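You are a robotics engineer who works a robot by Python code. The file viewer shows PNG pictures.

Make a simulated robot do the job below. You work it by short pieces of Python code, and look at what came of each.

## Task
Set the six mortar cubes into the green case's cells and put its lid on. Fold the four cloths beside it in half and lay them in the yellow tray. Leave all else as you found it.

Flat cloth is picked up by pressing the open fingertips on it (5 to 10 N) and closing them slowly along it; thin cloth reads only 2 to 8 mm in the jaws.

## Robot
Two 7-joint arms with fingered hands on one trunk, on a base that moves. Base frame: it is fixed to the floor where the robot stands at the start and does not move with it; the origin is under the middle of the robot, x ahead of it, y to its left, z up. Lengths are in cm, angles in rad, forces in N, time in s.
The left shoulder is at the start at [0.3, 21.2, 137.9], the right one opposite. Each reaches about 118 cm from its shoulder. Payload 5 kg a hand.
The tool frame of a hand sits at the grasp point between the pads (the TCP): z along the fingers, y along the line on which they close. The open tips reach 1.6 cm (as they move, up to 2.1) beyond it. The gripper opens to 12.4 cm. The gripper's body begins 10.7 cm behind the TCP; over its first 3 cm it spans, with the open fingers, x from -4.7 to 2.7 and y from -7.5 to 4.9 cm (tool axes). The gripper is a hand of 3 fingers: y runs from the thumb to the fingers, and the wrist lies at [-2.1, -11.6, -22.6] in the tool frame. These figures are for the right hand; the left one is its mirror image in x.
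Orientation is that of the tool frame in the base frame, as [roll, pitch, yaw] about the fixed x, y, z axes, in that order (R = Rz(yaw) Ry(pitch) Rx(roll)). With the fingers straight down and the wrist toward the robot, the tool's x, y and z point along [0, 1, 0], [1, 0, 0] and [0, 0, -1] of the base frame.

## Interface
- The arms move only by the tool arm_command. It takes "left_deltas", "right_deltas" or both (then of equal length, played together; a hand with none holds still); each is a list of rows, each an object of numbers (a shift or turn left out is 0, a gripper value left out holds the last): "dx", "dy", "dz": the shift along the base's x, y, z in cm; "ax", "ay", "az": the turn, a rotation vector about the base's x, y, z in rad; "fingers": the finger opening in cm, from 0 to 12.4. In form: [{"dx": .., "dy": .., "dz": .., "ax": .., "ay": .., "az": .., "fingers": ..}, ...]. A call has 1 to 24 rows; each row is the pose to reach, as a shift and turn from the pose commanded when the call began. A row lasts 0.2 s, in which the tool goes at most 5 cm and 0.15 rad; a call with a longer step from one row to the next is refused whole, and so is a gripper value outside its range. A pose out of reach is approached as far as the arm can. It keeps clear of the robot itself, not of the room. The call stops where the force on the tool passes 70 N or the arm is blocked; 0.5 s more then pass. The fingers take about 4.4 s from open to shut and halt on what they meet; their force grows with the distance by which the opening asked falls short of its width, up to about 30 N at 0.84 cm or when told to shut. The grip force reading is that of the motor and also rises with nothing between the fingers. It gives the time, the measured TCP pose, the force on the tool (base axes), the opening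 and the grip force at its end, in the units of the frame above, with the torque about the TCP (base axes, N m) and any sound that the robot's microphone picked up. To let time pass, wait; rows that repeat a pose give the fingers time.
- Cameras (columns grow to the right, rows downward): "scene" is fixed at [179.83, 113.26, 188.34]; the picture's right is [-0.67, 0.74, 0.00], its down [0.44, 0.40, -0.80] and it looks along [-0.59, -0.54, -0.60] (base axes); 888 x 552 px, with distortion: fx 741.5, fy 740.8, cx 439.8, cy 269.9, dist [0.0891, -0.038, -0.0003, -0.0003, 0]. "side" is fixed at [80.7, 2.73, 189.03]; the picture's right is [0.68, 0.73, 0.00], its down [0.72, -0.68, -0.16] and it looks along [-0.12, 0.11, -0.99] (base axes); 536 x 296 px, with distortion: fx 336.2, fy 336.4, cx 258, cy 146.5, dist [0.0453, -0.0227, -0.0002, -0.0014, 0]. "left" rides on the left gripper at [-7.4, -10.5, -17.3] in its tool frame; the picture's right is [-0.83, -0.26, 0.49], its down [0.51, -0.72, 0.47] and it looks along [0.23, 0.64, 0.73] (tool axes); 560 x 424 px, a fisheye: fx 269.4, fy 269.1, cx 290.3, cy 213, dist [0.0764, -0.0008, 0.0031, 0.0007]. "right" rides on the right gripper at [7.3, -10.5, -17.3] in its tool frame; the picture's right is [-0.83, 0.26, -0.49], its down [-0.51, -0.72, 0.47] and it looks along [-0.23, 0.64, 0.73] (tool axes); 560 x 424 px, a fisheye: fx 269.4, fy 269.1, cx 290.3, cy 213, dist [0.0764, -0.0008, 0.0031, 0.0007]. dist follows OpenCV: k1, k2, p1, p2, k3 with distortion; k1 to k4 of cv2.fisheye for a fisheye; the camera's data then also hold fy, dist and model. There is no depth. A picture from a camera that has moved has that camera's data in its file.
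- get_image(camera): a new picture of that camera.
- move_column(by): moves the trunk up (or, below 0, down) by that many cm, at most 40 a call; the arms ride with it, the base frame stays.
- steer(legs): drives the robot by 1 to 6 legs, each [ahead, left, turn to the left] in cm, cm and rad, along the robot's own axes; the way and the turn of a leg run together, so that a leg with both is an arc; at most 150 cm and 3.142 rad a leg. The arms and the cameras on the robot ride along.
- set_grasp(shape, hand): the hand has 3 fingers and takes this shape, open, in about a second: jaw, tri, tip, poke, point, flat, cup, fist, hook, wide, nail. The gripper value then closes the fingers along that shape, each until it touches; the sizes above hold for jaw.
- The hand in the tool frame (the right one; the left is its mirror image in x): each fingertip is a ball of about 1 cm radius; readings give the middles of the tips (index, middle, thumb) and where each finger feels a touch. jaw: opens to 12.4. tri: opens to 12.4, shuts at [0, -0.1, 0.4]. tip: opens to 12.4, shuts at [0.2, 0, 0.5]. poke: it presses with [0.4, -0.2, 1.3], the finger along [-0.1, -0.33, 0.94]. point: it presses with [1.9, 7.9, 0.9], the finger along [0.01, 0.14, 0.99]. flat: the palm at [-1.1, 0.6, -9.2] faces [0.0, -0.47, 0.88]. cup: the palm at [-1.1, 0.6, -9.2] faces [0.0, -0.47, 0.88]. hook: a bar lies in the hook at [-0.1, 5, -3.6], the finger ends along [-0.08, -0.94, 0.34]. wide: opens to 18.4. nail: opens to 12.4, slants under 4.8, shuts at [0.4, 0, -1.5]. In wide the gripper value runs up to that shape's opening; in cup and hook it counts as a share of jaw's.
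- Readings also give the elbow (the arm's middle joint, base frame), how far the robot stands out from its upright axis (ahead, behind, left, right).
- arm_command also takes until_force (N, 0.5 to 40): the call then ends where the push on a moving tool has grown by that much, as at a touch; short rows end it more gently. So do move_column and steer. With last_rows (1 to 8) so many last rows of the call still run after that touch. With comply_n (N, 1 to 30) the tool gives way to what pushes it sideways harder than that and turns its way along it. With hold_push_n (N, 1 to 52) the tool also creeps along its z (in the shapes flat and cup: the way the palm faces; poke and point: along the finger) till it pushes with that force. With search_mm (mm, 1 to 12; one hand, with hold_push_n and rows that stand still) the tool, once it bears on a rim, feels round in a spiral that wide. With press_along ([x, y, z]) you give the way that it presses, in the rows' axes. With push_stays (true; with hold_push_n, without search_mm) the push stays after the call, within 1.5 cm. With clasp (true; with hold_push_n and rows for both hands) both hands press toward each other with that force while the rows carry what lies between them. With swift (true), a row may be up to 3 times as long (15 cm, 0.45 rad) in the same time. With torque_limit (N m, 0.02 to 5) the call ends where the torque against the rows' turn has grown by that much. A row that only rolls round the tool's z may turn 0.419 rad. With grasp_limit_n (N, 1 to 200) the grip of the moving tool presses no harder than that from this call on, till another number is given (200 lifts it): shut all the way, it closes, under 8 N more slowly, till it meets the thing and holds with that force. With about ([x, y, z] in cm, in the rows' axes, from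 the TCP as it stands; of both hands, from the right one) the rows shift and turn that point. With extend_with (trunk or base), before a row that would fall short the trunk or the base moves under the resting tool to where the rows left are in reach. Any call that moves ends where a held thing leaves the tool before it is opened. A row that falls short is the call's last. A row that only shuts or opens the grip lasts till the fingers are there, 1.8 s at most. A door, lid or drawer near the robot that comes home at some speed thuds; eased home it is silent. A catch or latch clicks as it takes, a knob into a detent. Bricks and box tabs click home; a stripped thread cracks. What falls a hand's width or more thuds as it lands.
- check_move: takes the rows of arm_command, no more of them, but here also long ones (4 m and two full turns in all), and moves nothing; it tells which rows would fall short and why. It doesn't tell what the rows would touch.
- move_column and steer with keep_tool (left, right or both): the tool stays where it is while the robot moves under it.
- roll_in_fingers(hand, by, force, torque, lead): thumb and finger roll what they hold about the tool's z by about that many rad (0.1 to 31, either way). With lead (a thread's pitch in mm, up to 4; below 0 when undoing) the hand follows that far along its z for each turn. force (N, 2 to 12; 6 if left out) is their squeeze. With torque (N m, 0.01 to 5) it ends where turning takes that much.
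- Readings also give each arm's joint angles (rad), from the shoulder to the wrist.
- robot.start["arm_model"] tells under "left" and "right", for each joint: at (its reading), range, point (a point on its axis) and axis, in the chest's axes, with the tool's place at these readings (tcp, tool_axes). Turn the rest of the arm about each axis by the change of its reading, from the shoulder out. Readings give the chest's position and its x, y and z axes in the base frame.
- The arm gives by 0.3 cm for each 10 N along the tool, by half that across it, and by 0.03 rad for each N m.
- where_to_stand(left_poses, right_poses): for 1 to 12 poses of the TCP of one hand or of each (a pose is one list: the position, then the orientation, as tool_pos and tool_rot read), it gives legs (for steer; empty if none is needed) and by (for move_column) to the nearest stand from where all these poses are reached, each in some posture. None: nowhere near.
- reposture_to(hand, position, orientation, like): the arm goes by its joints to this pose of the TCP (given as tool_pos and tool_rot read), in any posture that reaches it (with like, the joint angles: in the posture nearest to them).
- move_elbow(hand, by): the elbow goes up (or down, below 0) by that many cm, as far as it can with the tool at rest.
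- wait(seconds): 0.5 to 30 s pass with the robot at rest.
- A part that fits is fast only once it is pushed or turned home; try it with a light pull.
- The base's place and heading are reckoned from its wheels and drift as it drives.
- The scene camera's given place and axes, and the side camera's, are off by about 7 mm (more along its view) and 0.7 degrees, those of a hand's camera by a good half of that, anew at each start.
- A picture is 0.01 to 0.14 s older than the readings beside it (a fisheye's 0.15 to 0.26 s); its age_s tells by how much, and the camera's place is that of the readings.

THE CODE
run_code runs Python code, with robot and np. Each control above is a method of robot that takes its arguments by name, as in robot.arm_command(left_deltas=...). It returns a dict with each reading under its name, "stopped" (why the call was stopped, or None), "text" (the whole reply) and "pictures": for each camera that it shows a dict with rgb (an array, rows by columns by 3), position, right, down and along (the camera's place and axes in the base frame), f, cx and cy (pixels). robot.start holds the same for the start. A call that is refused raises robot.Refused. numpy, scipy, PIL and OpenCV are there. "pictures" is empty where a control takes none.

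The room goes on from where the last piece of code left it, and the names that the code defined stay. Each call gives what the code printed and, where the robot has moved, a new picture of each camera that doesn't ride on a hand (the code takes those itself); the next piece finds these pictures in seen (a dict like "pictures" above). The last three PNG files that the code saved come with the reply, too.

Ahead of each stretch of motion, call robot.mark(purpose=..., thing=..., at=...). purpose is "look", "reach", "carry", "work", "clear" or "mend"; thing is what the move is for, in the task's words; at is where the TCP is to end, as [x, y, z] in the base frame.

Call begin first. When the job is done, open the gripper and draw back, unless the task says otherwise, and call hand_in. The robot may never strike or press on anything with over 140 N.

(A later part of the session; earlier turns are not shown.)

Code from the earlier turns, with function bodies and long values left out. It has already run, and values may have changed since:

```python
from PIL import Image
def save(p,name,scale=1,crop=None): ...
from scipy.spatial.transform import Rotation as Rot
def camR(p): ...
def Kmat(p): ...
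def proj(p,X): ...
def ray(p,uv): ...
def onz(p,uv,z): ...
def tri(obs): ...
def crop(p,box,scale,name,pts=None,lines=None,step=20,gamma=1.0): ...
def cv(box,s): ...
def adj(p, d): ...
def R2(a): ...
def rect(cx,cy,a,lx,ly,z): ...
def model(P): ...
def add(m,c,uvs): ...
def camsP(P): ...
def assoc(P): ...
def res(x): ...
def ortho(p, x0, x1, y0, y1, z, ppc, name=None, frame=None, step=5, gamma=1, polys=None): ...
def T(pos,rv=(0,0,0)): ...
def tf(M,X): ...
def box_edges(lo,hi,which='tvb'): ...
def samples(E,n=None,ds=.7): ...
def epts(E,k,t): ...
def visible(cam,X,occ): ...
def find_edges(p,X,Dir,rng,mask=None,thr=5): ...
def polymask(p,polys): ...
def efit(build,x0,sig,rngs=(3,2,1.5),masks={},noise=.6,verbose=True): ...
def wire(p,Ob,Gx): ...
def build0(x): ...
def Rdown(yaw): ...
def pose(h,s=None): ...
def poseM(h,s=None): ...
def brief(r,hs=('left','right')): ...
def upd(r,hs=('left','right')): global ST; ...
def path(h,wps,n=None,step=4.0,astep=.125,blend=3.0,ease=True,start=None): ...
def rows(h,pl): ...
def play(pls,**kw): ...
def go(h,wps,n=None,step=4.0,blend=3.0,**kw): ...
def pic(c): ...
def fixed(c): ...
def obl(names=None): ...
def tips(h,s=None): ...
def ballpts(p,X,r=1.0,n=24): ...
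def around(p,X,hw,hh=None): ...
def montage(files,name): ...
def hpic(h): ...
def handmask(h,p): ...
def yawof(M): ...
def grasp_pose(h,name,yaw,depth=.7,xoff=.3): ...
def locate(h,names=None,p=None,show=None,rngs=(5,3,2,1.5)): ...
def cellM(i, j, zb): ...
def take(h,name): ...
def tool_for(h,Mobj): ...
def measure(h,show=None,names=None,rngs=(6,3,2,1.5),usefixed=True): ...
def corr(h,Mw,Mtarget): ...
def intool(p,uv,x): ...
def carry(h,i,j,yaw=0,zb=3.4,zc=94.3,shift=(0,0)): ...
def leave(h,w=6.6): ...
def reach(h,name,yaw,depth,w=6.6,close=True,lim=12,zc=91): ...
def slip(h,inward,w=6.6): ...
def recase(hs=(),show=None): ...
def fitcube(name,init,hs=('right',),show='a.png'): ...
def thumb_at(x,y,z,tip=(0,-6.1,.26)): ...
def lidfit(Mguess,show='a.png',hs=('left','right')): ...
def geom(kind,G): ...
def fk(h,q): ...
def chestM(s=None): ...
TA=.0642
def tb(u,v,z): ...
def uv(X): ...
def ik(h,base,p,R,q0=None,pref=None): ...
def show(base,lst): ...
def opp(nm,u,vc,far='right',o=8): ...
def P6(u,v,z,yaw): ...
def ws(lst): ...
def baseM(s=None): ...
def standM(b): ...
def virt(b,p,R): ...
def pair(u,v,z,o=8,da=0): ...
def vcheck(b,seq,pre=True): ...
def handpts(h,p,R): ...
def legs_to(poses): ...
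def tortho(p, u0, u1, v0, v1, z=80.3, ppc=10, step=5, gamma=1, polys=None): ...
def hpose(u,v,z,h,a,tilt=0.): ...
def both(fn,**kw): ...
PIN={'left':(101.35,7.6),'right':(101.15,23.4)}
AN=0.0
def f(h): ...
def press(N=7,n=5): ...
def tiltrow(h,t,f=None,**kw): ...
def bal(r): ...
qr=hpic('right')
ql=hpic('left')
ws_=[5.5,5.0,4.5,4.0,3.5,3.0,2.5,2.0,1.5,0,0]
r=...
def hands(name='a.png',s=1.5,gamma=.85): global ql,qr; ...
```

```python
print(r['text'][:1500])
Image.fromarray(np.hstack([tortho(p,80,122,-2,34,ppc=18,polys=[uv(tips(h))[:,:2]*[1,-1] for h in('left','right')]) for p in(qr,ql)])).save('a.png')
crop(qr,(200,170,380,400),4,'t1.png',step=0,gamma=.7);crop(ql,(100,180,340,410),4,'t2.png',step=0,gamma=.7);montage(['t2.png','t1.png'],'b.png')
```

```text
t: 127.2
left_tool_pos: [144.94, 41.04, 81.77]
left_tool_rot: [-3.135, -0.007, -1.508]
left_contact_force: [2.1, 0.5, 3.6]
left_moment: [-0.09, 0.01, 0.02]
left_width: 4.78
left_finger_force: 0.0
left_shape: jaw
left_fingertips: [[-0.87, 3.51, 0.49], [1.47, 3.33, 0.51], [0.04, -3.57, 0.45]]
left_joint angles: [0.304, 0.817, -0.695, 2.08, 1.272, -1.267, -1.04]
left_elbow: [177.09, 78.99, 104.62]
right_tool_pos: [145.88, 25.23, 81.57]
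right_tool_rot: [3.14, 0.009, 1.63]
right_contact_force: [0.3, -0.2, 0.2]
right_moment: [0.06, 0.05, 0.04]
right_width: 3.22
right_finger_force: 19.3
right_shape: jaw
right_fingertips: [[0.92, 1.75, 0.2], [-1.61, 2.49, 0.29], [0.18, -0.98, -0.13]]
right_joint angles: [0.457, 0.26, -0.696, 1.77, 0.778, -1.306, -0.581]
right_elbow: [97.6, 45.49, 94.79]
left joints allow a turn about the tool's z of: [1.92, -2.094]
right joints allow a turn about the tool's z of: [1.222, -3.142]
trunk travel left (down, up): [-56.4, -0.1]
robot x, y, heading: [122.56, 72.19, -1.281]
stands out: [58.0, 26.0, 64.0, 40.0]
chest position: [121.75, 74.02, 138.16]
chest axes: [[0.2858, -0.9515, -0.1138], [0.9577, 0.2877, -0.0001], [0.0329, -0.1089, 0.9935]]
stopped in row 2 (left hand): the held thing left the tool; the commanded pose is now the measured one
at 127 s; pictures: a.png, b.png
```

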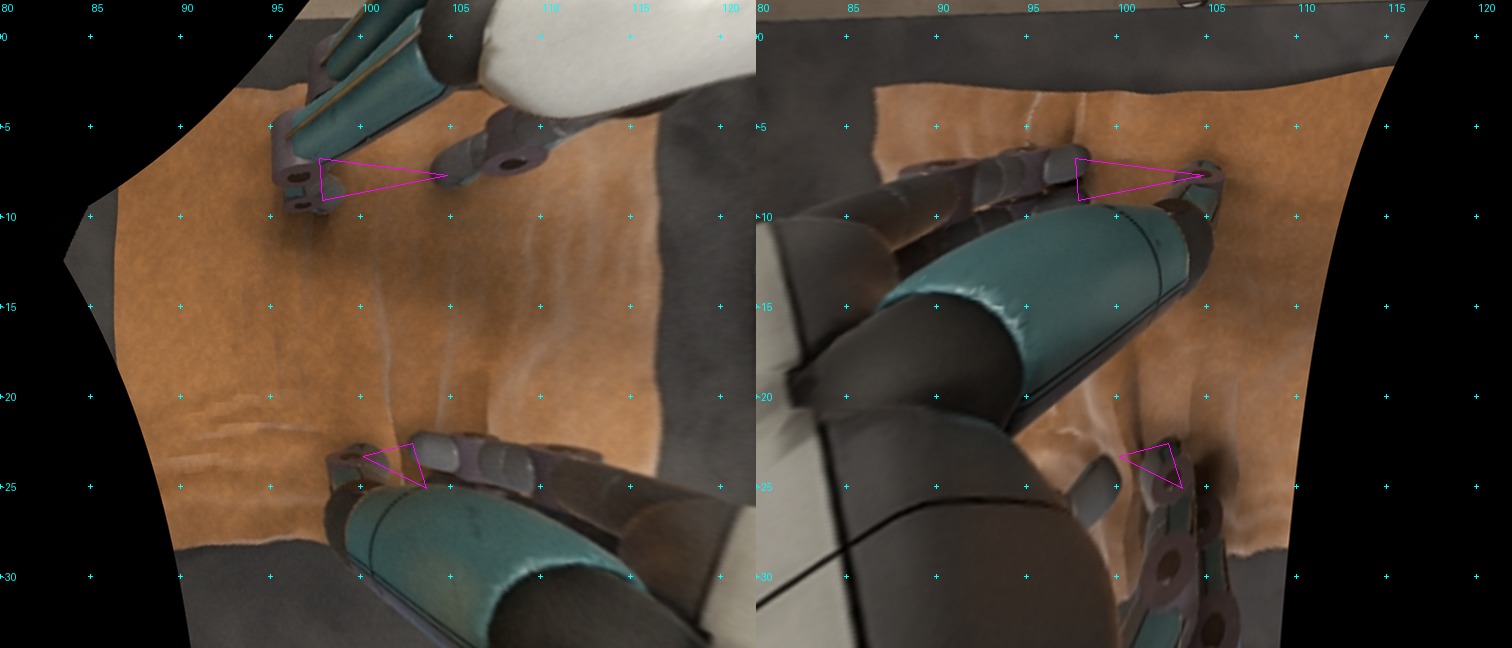

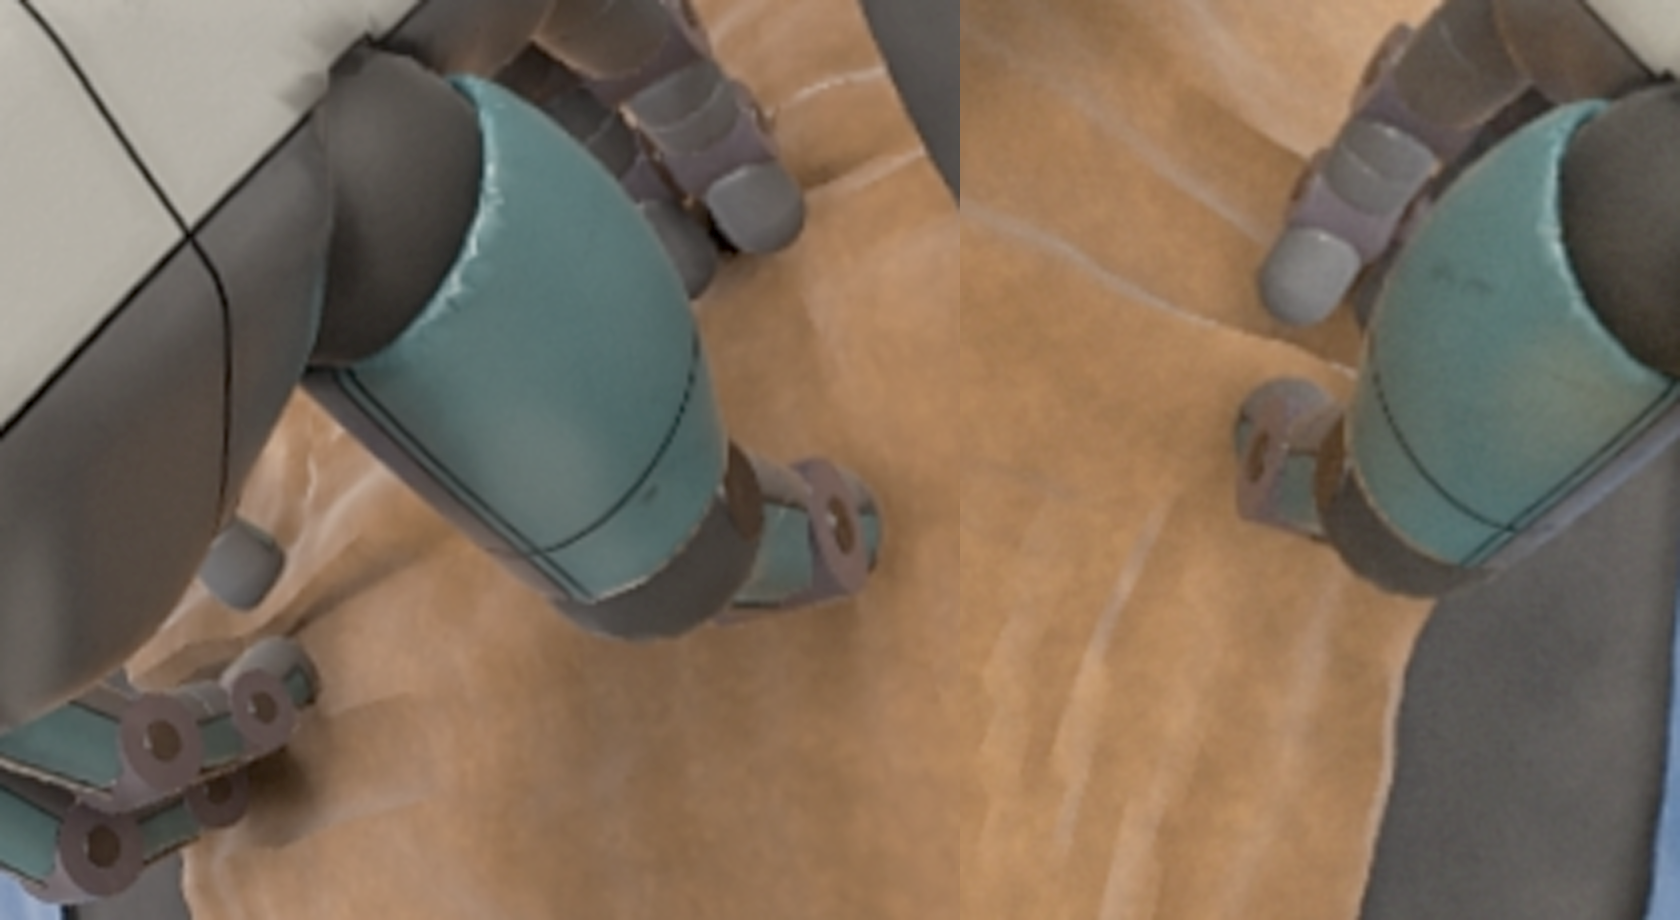

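```python
rw=[{},{},{'fingers':0},{'fingers':0},{'fingers':0}]
r=robot.arm_command(left_deltas=rw,right_deltas=rw,hold_push_n=7);upd(r);bal(r)
hands()
Image.fromarray(np.hstack([tortho(p,80,122,-2,34,ppc=18,polys=[uv(tips(h))[:,:2]*[1,-1] for h in('left','right')]) for p in(qr,ql)])).save('b.png')
```

```text
t 132.0 stopped None base [122.56, 72.2, -1.281]
  left [144.82, 41.11, 81.73] [-3.135, -0.005, -1.508] F [0.0, 3.2, 7.3] M [0.12, 0.0, -0.06] w 0.0 ff 19.9 elb [177.1, 78.9, 104.61] q [0.305, 0.813, -0.696, 2.077, 1.272, -1.269, -1.038]
  right [145.83, 25.21, 81.45] [-3.138, 0.007, 1.628] F [-2.9, 1.9, 6.1] M [0.1, 0.28, 0.0] w 0.0 ff 19.7 elb [97.71, 45.4, 94.8] q [0.461, 0.26, -0.698, 1.765, 0.777, -1.307, -0.579]
  extra {'left_mean force': [-1.68, 0.04, 6.51], 'left_touch': [[-1.2, 0.81, 1.66], None, None], 'right_mean force': [-0.41, 0.54, 6.35], "left joints allow a turn about the tool's z of": [1.92, -2.094], "right joints allow a turn about the tool's z of": [1.222, -3.142]}
left tips [[-0.69, 0.39, 0.55], [1.47, -0.31, 0.39], [0.04, -1.06, 0.21]] F [-3.16 -0.25 -7.31] M [ 0.01 -0.12  0.06] centre of push y -0.1
right tips [[0.54, -0.18, 0.28], [-1.52, -0.3, 0.29], [-0.09, -2.1, 0.38]] F [ 2.02 -2.81 -6.1 ] M [ 0.27  0.12 -0.  ] centre of push y -4.5
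at 132 s; pictures: scene, side, a.png, b.png
```

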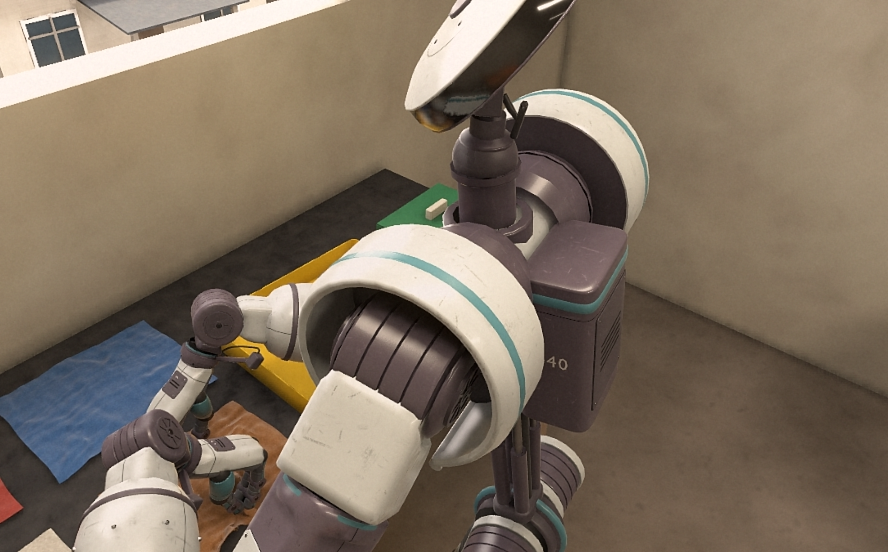

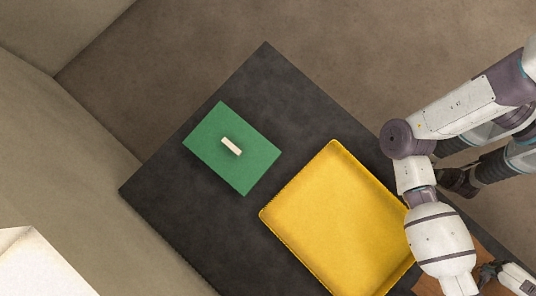

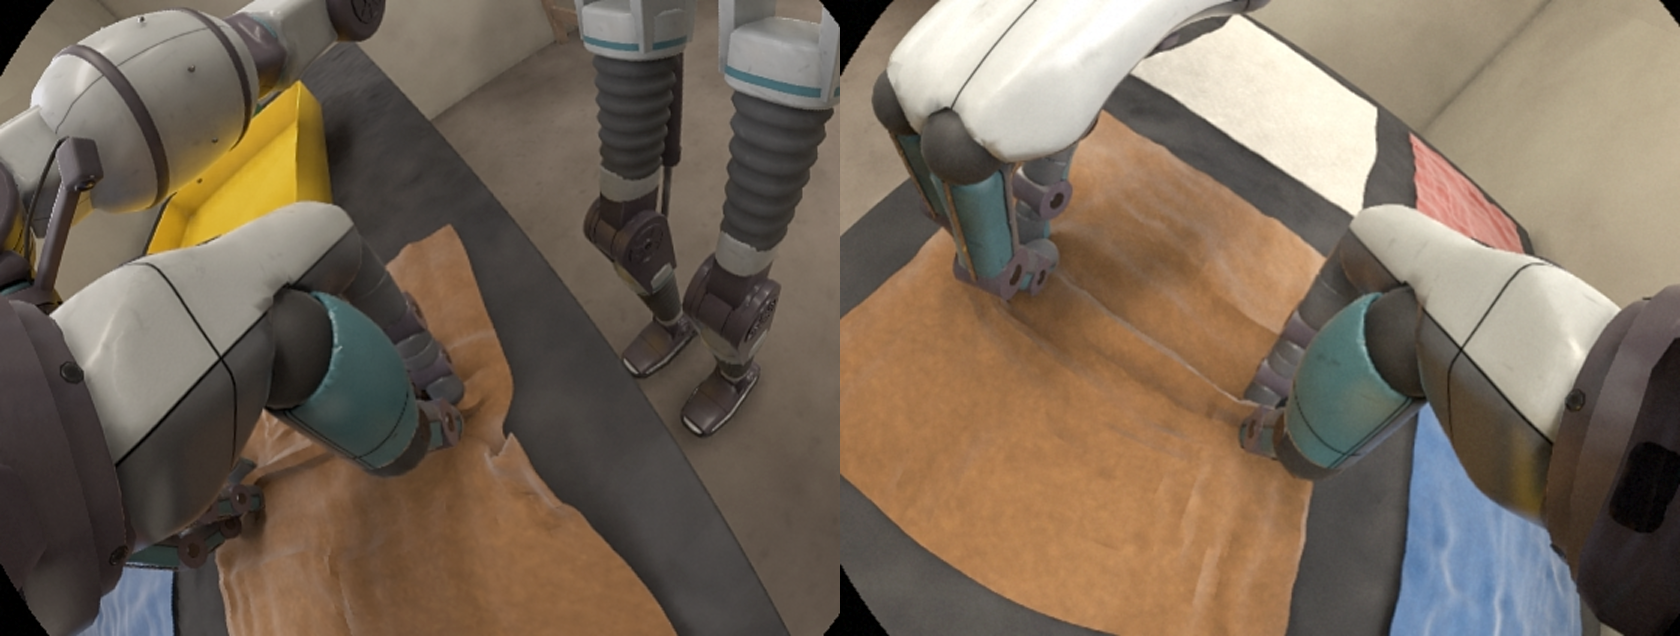

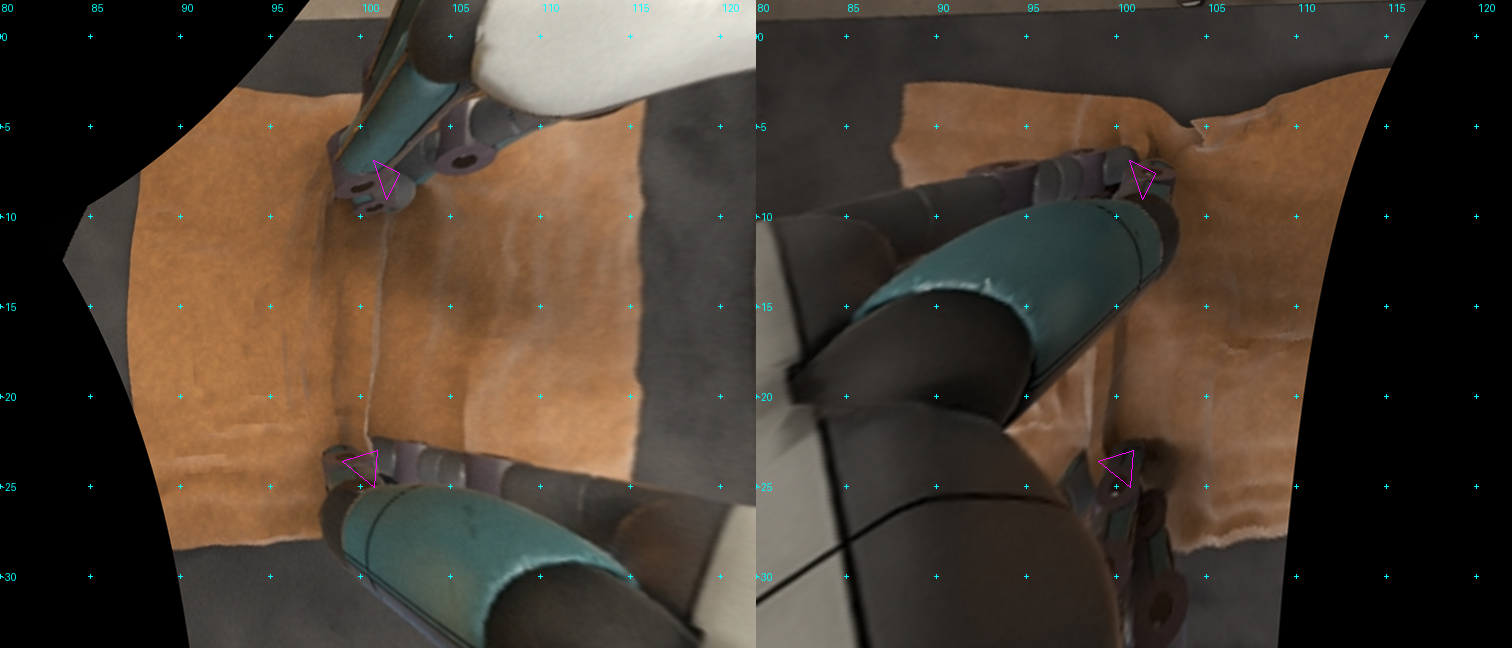

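```python
robot.mark(purpose='work',thing='cloth',at=tb(*PIN['right'],100).round(1).tolist())
def f(h):
    p,R=pose(h);return [(p+[0,0,z],R,None) for z in(.5,1.3,2.5,4,5.3,6)]
r=both(f);bal(r);hands()
```

```text
t 133.7 stopped None base [122.55, 72.19, -1.281]
  left [144.9, 40.9, 87.42] [-3.133, -0.007, -1.508] F [-0.3, -0.3, 0.1] M [0.04, -0.06, -0.06] w 0.0 ff 19.9 elb [178.5, 77.9, 106.1] q [0.353, 0.845, -0.665, 2.168, 1.318, -1.326, -0.953]
  right [145.92, 25.07, 87.16] [3.14, 0.007, 1.63] F [0.4, 0.1, -0.8] M [0.02, -0.01, 0.02] w 0.0 ff 20.2 elb [98.01, 43.49, 95.8] q [0.504, 0.264, -0.684, 1.85, 0.799, -1.395, -0.511]
  extra {"left joints allow a turn about the tool's z of": [1.92, -2.443], "right joints allow a turn about the tool's z of": [1.222, -3.142]}
left tips [[-0.69, 0.39, 0.55], [1.53, -0.22, 0.3], [0.04, -1.06, 0.21]] F [ 0.28  0.32 -0.1 ] M [ 0.06 -0.04  0.06] centre of push y -12.4
right tips [[0.54, -0.18, 0.28], [-1.52, -0.3, 0.29], [-0.09, -2.1, 0.38]] F [0.08 0.4  0.8 ] M [-0.01  0.02 -0.02] centre of push y 2.3
at 134 s; pictures: scene, side, a.png
```

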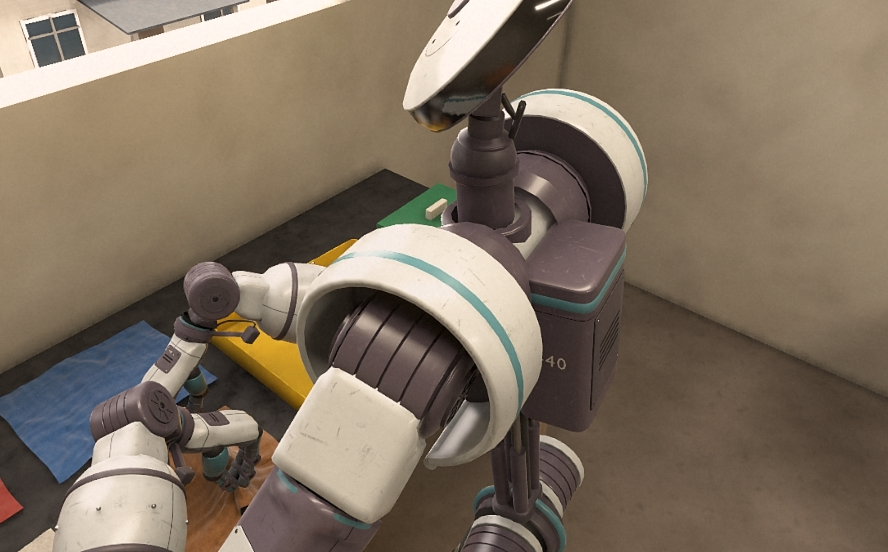

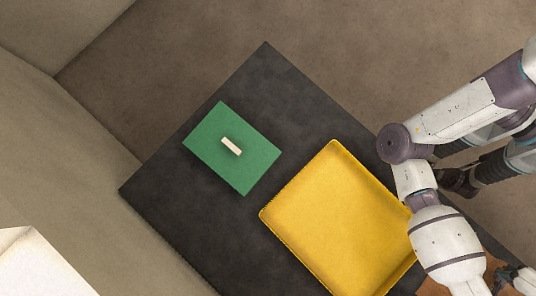

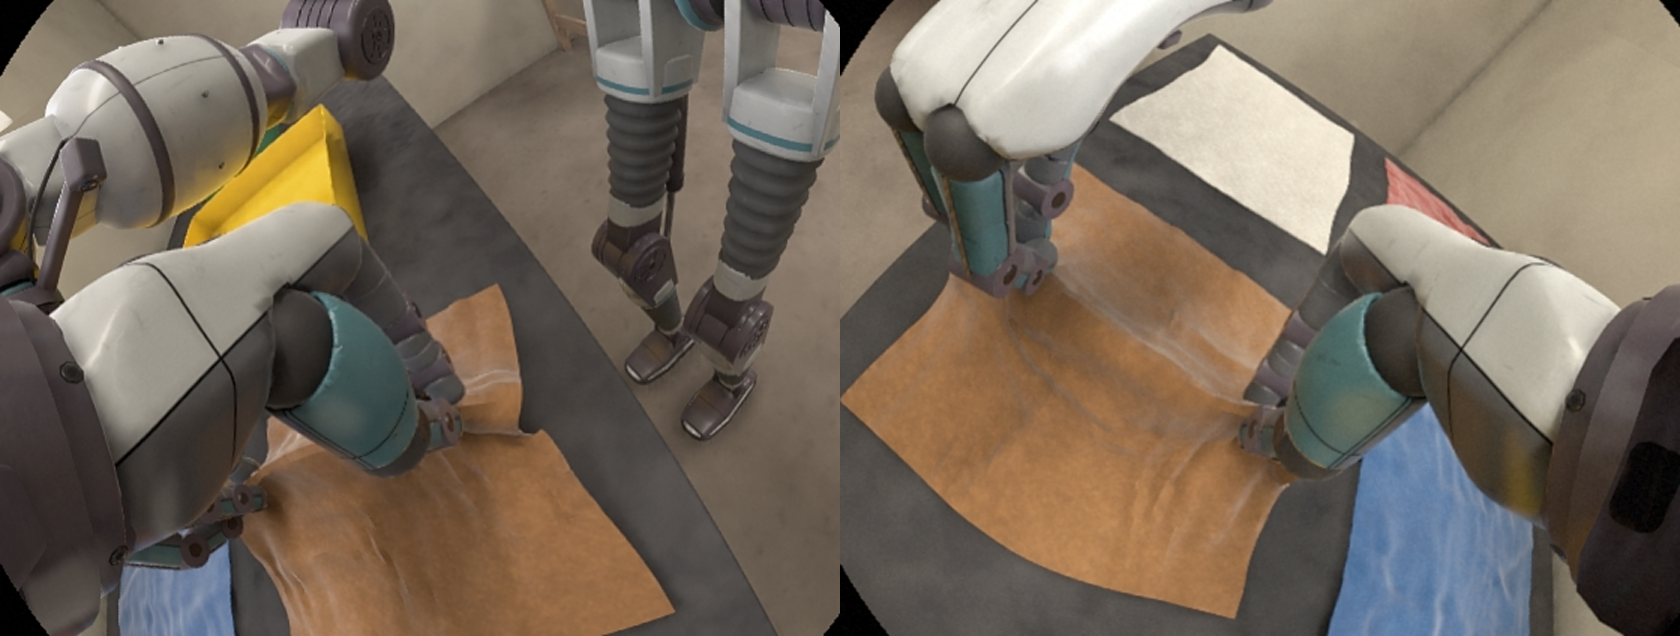

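```python
def mid(): return uv((pose('left')[0]+pose('right')[0])/2)[0]
def move_pair(wps,n=None,step=3.0,blend=3.0,**kw):
    """wps: (u,v,z,turn[,fingers[,lean]]) for the middle between the hands; the pair moves as one"""
    c0=(pose('left')[0]+pose('right')[0])/2;pls={}
    for h in('left','right'):
        p,R=pose(h);L=[]
        for w in wps:
            D=Rot.from_rotvec([0,0,w[3]]);ln=Rot.from_rotvec(np.array([-np.sin(TA),np.cos(TA),0])*(w[5] if len(w)>5 else 0))
            L.append((tb(*w[:3])+D.apply(p-c0),ln*D*R,w[4] if len(w)>4 else None))
        pls[h]=L
    if n is None: n=max(len(path(h,L,step=step,blend=blend)) for h,L in pls.items())
    return play({h:path(h,L,n=n,step=step,blend=blend) for h,L in pls.items()},**kw)
m=mid();print(m)
robot.mark(purpose='carry',thing='cloth',at=tb(48,36.7,82.5).round(1).tolist())
r=move_pair([(m[0],m[1],106.5,0),(66,28.8,106.5,-.02),(63,28.8,102,-.02)],step=2.6,blend=4)
hands()
```

```text
[101.22  15.76  87.29]
t 137.4 stopped None base [122.55, 72.19, -1.281]
  left [133.54, 35.77, 106.67] [-3.138, -0.009, -1.515] F [-0.1, -0.1, 0.0] M [0.0, -0.03, -0.02] w 0.0 ff 20.2 elb [173.7, 59.59, 106.58] q [0.756, 0.586, -0.742, 2.29, 1.391, -1.587, -0.483]
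  right [134.34, 19.94, 106.35] [3.142, 0.01, 1.628] F [0.2, -0.5, -0.9] M [0.09, -0.03, 0.04] w 0.0 ff 20.6 elb [93.91, 36.31, 101.2] q [0.66, 0.38, -0.433, 2.058, 1.075, -1.728, -0.421]
  extra {"left joints allow a turn about the tool's z of": [1.92, -0.698], "right joints allow a turn about the tool's z of": [1.222, -3.142]}
t 141.1 stopped None base [122.55, 72.19, -1.281]
  left [107.81, 25.52, 102.11] [-3.127, -0.009, -1.526] F [0.0, 0.0, 0.3] M [0.0, -0.04, -0.01] w 0.0 ff 20.1 elb [154.19, 43.99, 106.28] q [0.932, 0.093, -1.1, 1.874, 1.101, -1.463, -0.36]
  right [108.53, 9.68, 101.93] [3.14, 0.006, 1.607] F [0.6, -0.6, -0.3] M [0.09, 0.06, 0.07] w 0.0 ff 19.9 elb [75.61, 41.48, 106.2] q [0.478, 0.752, -0.129, 1.869, 1.393, -1.635, -0.838]
  extra {"left joints allow a turn about the tool's z of": [1.92, -2.094], "right joints allow a turn about the tool's z of": [1.222, -2.618]}
at 141 s; pictures: scene, side, a.png
```

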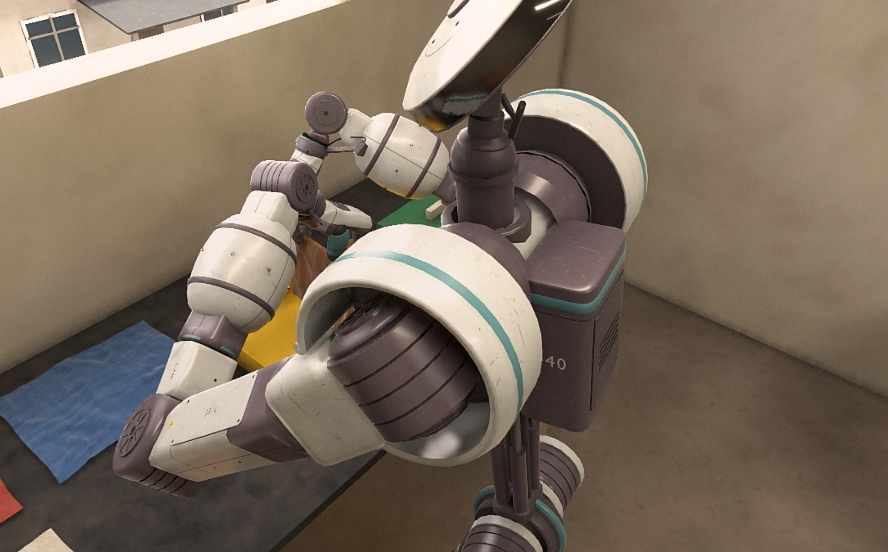

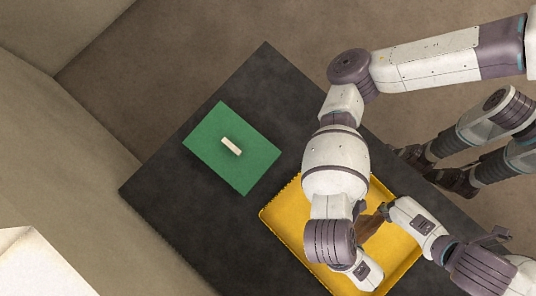

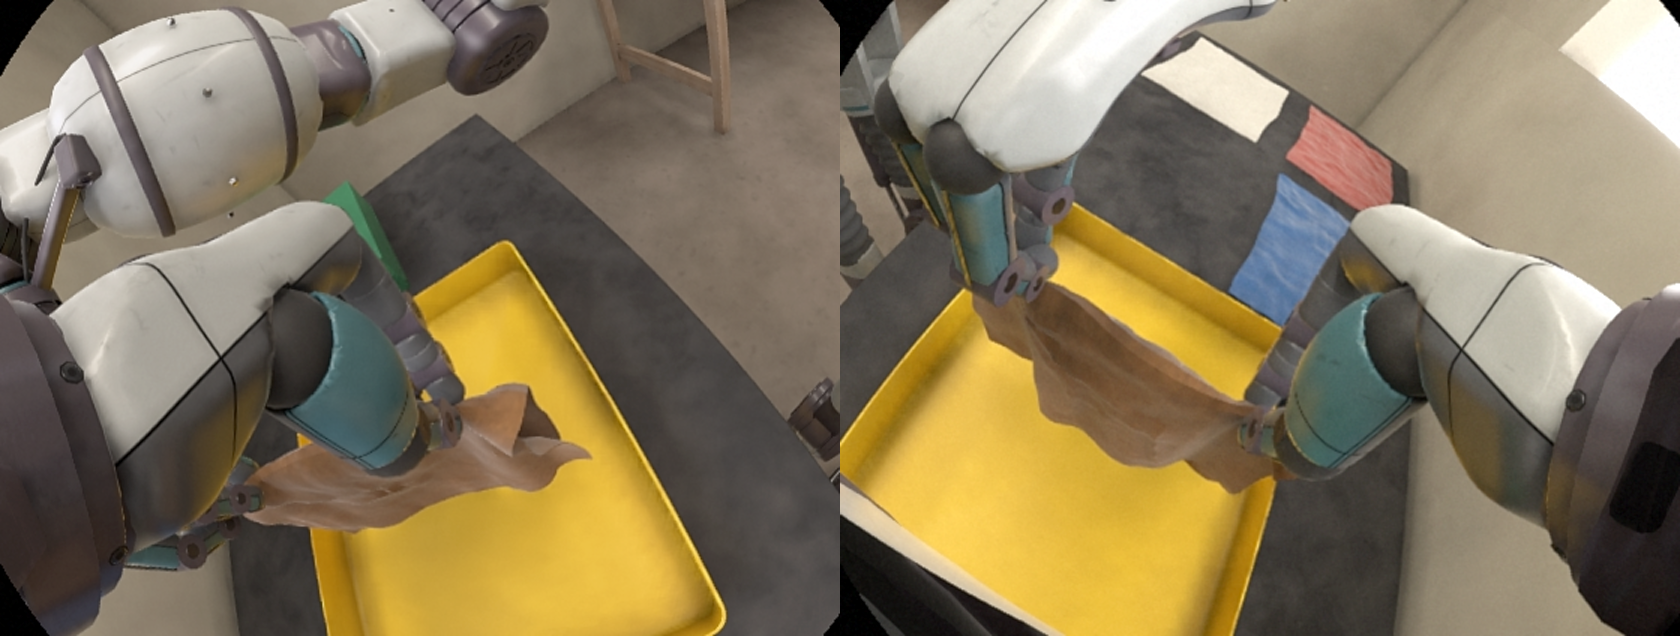

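```python
Image.fromarray(np.hstack([tortho(p,34,88,6,52,z=86.05,ppc=13) for p in(qr,ql)])).save('a.png')
crop(qr,(70,160,330,350),3.2,'t1.png',gamma=.7);crop(ql,(150,200,410,390),3.2,'t2.png',gamma=.7);montage(['t2.png','t1.png'],'b.png')
ps=fixed('scene');pd=fixed('side');crop(ps,(270,200,370,320),6,'t1.png',gamma=.7);crop(pd,(330,170,430,290),6,'t2.png',gamma=.7);montage(['t1.png','t2.png'],'c.png')
```

```text
at 141 s; pictures: a.png, b.png, c.png
```

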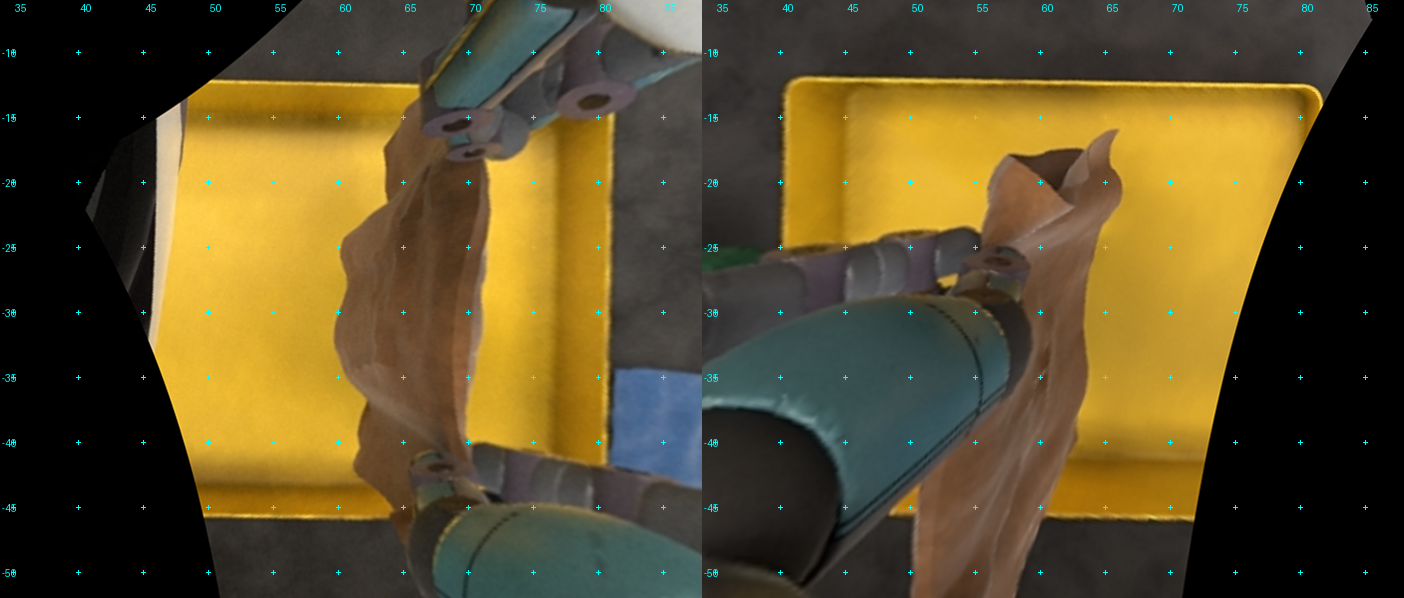

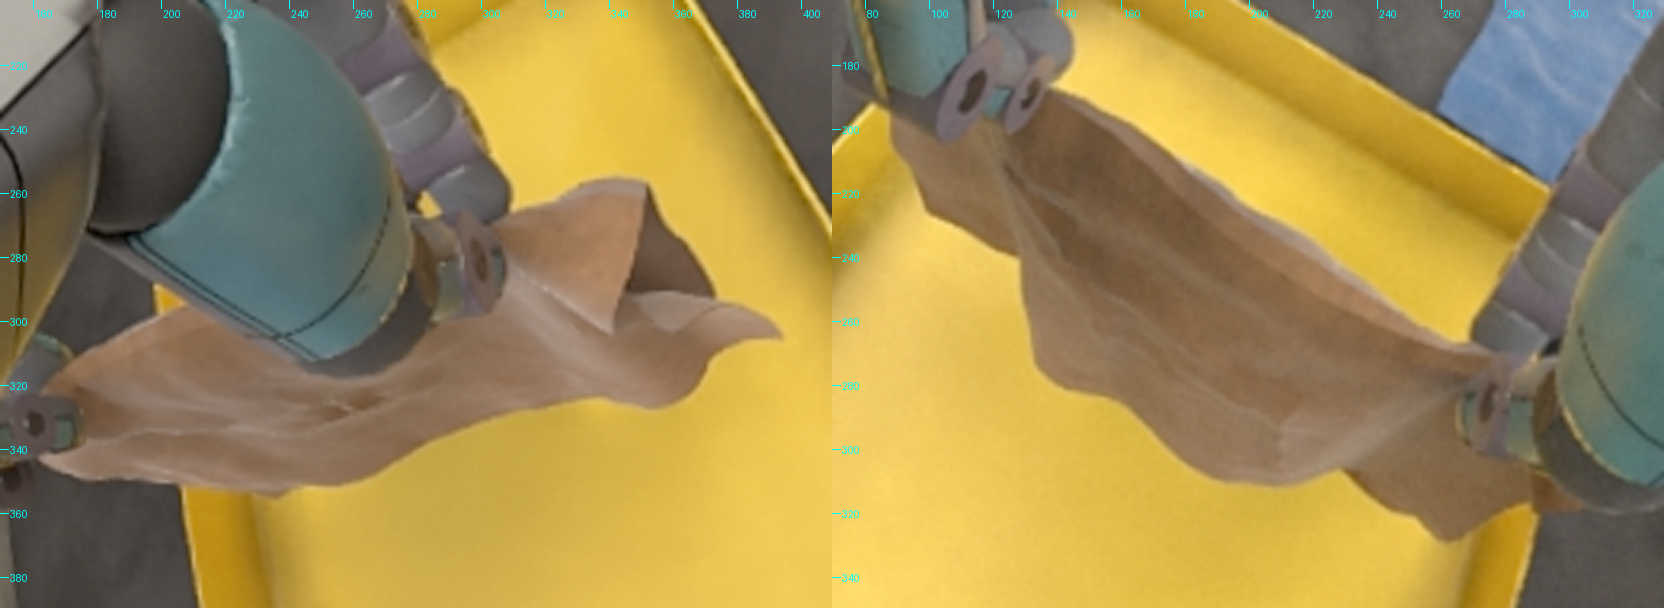

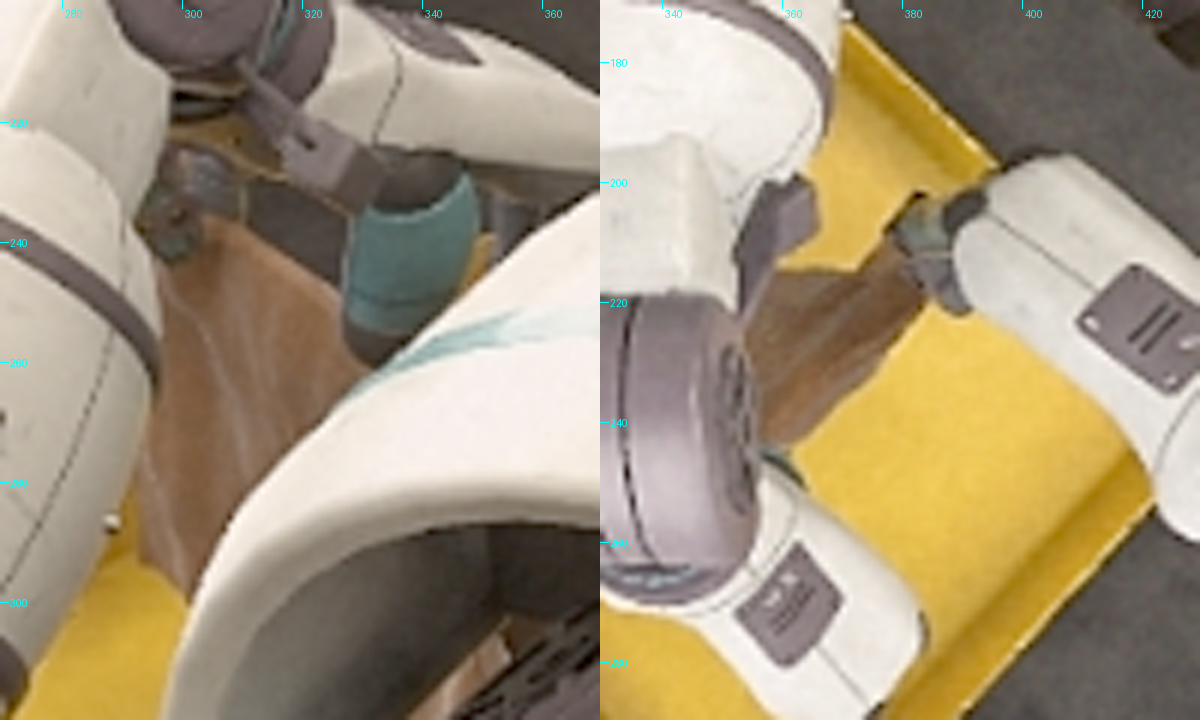

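```python
r=move_pair([(68.5,29,98.3,0),(64,29,94.6,0),(57,29,89,0),(51,29,85.2,0),(47.2,29,83.3,0)],step=1.7,blend=1.5)
hands()
Image.fromarray(np.hstack([tortho(p,34,88,6,52,z=80.8,ppc=13) for p in(qr,ql)])).save('b.png')
```

```text
t 146.2 stopped None base [122.56, 72.19, -1.281]
  left [92.0, 24.15, 83.4] [-3.126, -0.009, -1.526] F [0.1, 0.4, 0.6] M [-0.07, -0.02, 0.01] w 0.0 ff 19.8 elb [143.49, 41.42, 107.2] q [0.965, -0.129, -1.491, 1.4, 1.058, -1.007, -0.393]
  right [92.77, 8.33, 83.15] [-3.14, 0.003, 1.609] F [0.9, -0.3, -0.3] M [0.06, 0.1, 0.06] w 0.0 ff 20.2 elb [71.4, 49.1, 105.09] q [0.23, 0.798, -0.026, 1.532, 1.421, -1.478, -1.335]
  extra {"left joints allow a turn about the tool's z of": [1.047, -1.92], "right joints allow a turn about the tool's z of": [1.222, -2.094]}
at 146 s; pictures: scene, side, a.png, b.png
```

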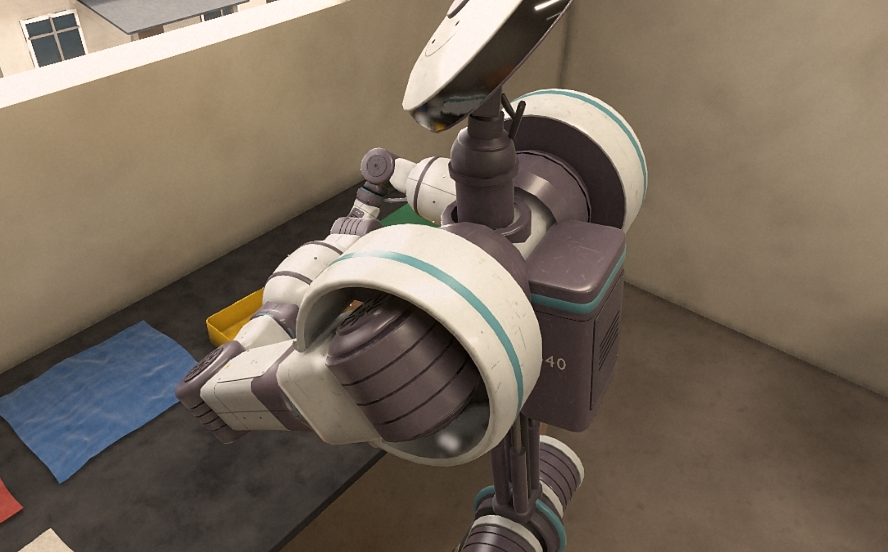

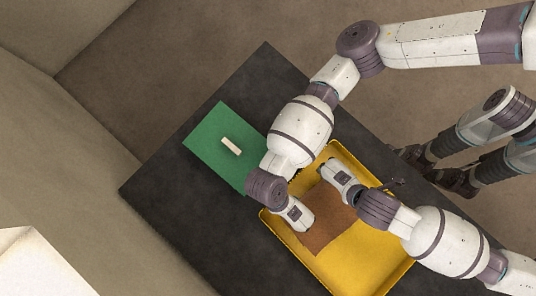

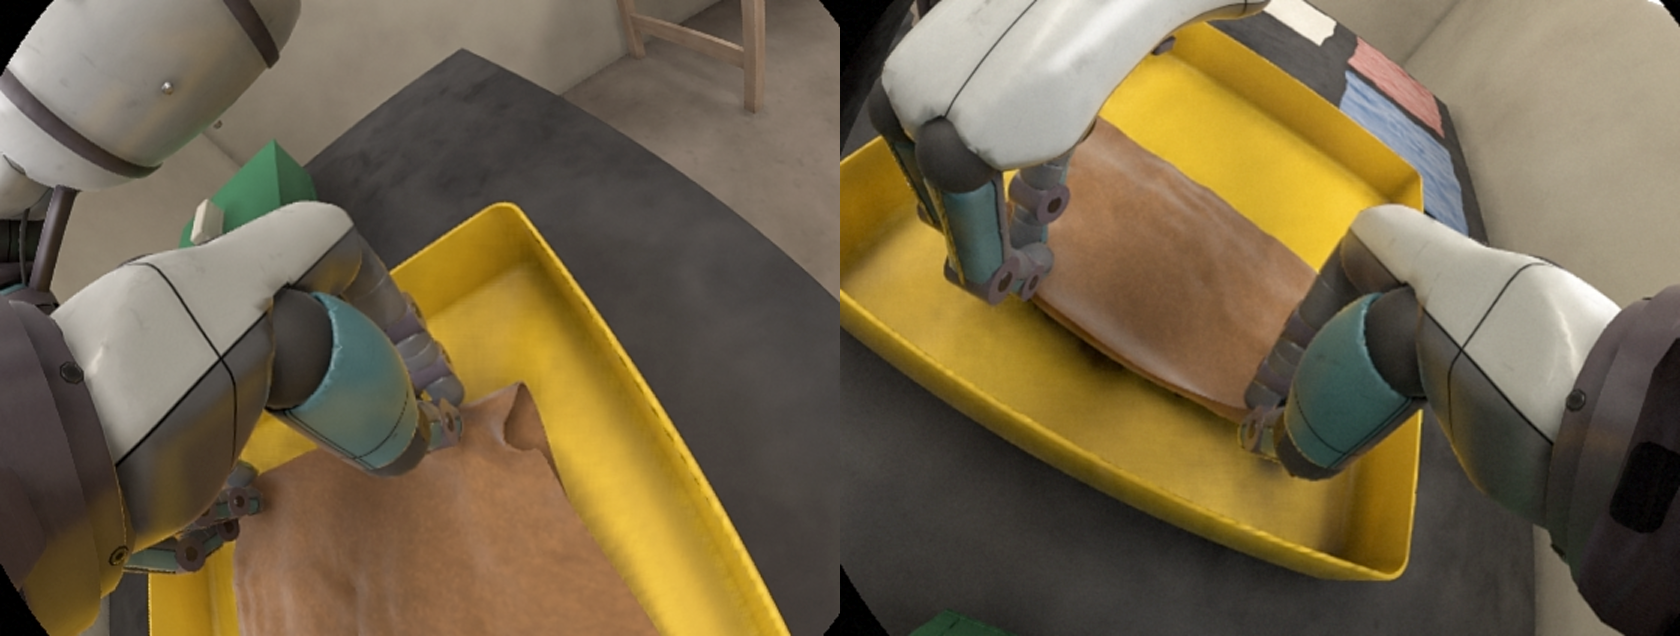

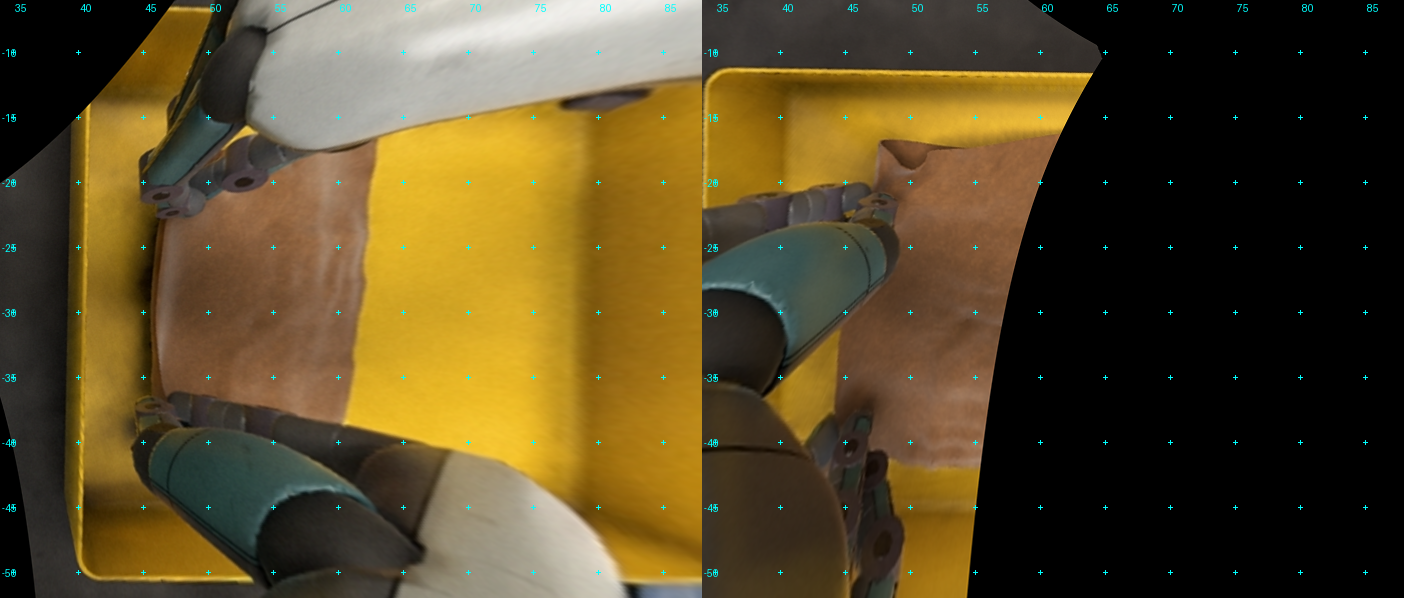

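```python
m=mid()
robot.mark(purpose='clear',thing='cloth',at=tb(56,37,95).round(1).tolist())
def f(h):
    p,R=pose(h);return [(p+[0,0,-.4],R,1.6),(p+[0,0,-.4],R,2.6),(p+[0,0,.6],R,3.0),(p+[0,0,2.5],R,3.4)]
both(f)
r=move_pair([(m[0]+.5,m[1],91,0,4.2),(60,31,97,0,5.5)],step=3)
hands()
pd=fixed('side')
Image.fromarray(np.hstack([tortho(p,34,74,8,50,z=80.8,ppc=13) for p in(qr,ql,pd)])).save('b.png')
```

```text
t 148.0 stopped None base [122.56, 72.2, -1.281]
  left [92.02, 24.17, 85.94] [-3.127, -0.01, -1.526] F [-0.1, 0.1, -0.1] M [-0.04, -0.01, -0.01] w 3.39 ff 0.1 elb [144.09, 40.01, 108.9] q [1.014, -0.124, -1.504, 1.44, 1.084, -1.014, -0.347]
  right [92.76, 8.34, 85.67] [3.138, 0.011, 1.607] F [0.6, 0.1, -0.3] M [0.0, 0.06, 0.02] w 3.18 ff 0.0 elb [70.78, 49.0, 105.79] q [0.229, 0.817, -0.005, 1.573, 1.44, -1.496, -1.304]
  extra {"left joints allow a turn about the tool's z of": [1.047, -1.92], "right joints allow a turn about the tool's z of": [1.222, -2.269]}
t 150.1 stopped None base [122.55, 72.19, -1.281]
  left [104.89, 23.08, 97.15] [-3.127, -0.01, -1.526] F [-0.1, -0.4, 0.2] M [0.04, -0.04, -0.05] w 5.42 ff 0.1 elb [157.01, 38.51, 115.2] q [1.18, 0.124, -1.428, 1.738, 1.255, -1.107, -0.305]
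  right [105.53, 7.26, 96.88] [3.136, 0.011, 1.607] F [0.2, -0.3, -0.3] M [0.06, 0.01, 0.04] w 5.38 ff 0.2 elb [74.71, 42.6, 106.18] q [0.442, 0.768, -0.138, 1.756, 1.395, -1.571, -0.974]
  extra {"left joints allow a turn about the tool's z of": [1.745, -1.92], "right joints allow a turn about the tool's z of": [1.222, -2.443]}
at 150 s; pictures: scene, side, a.png, b.png
```

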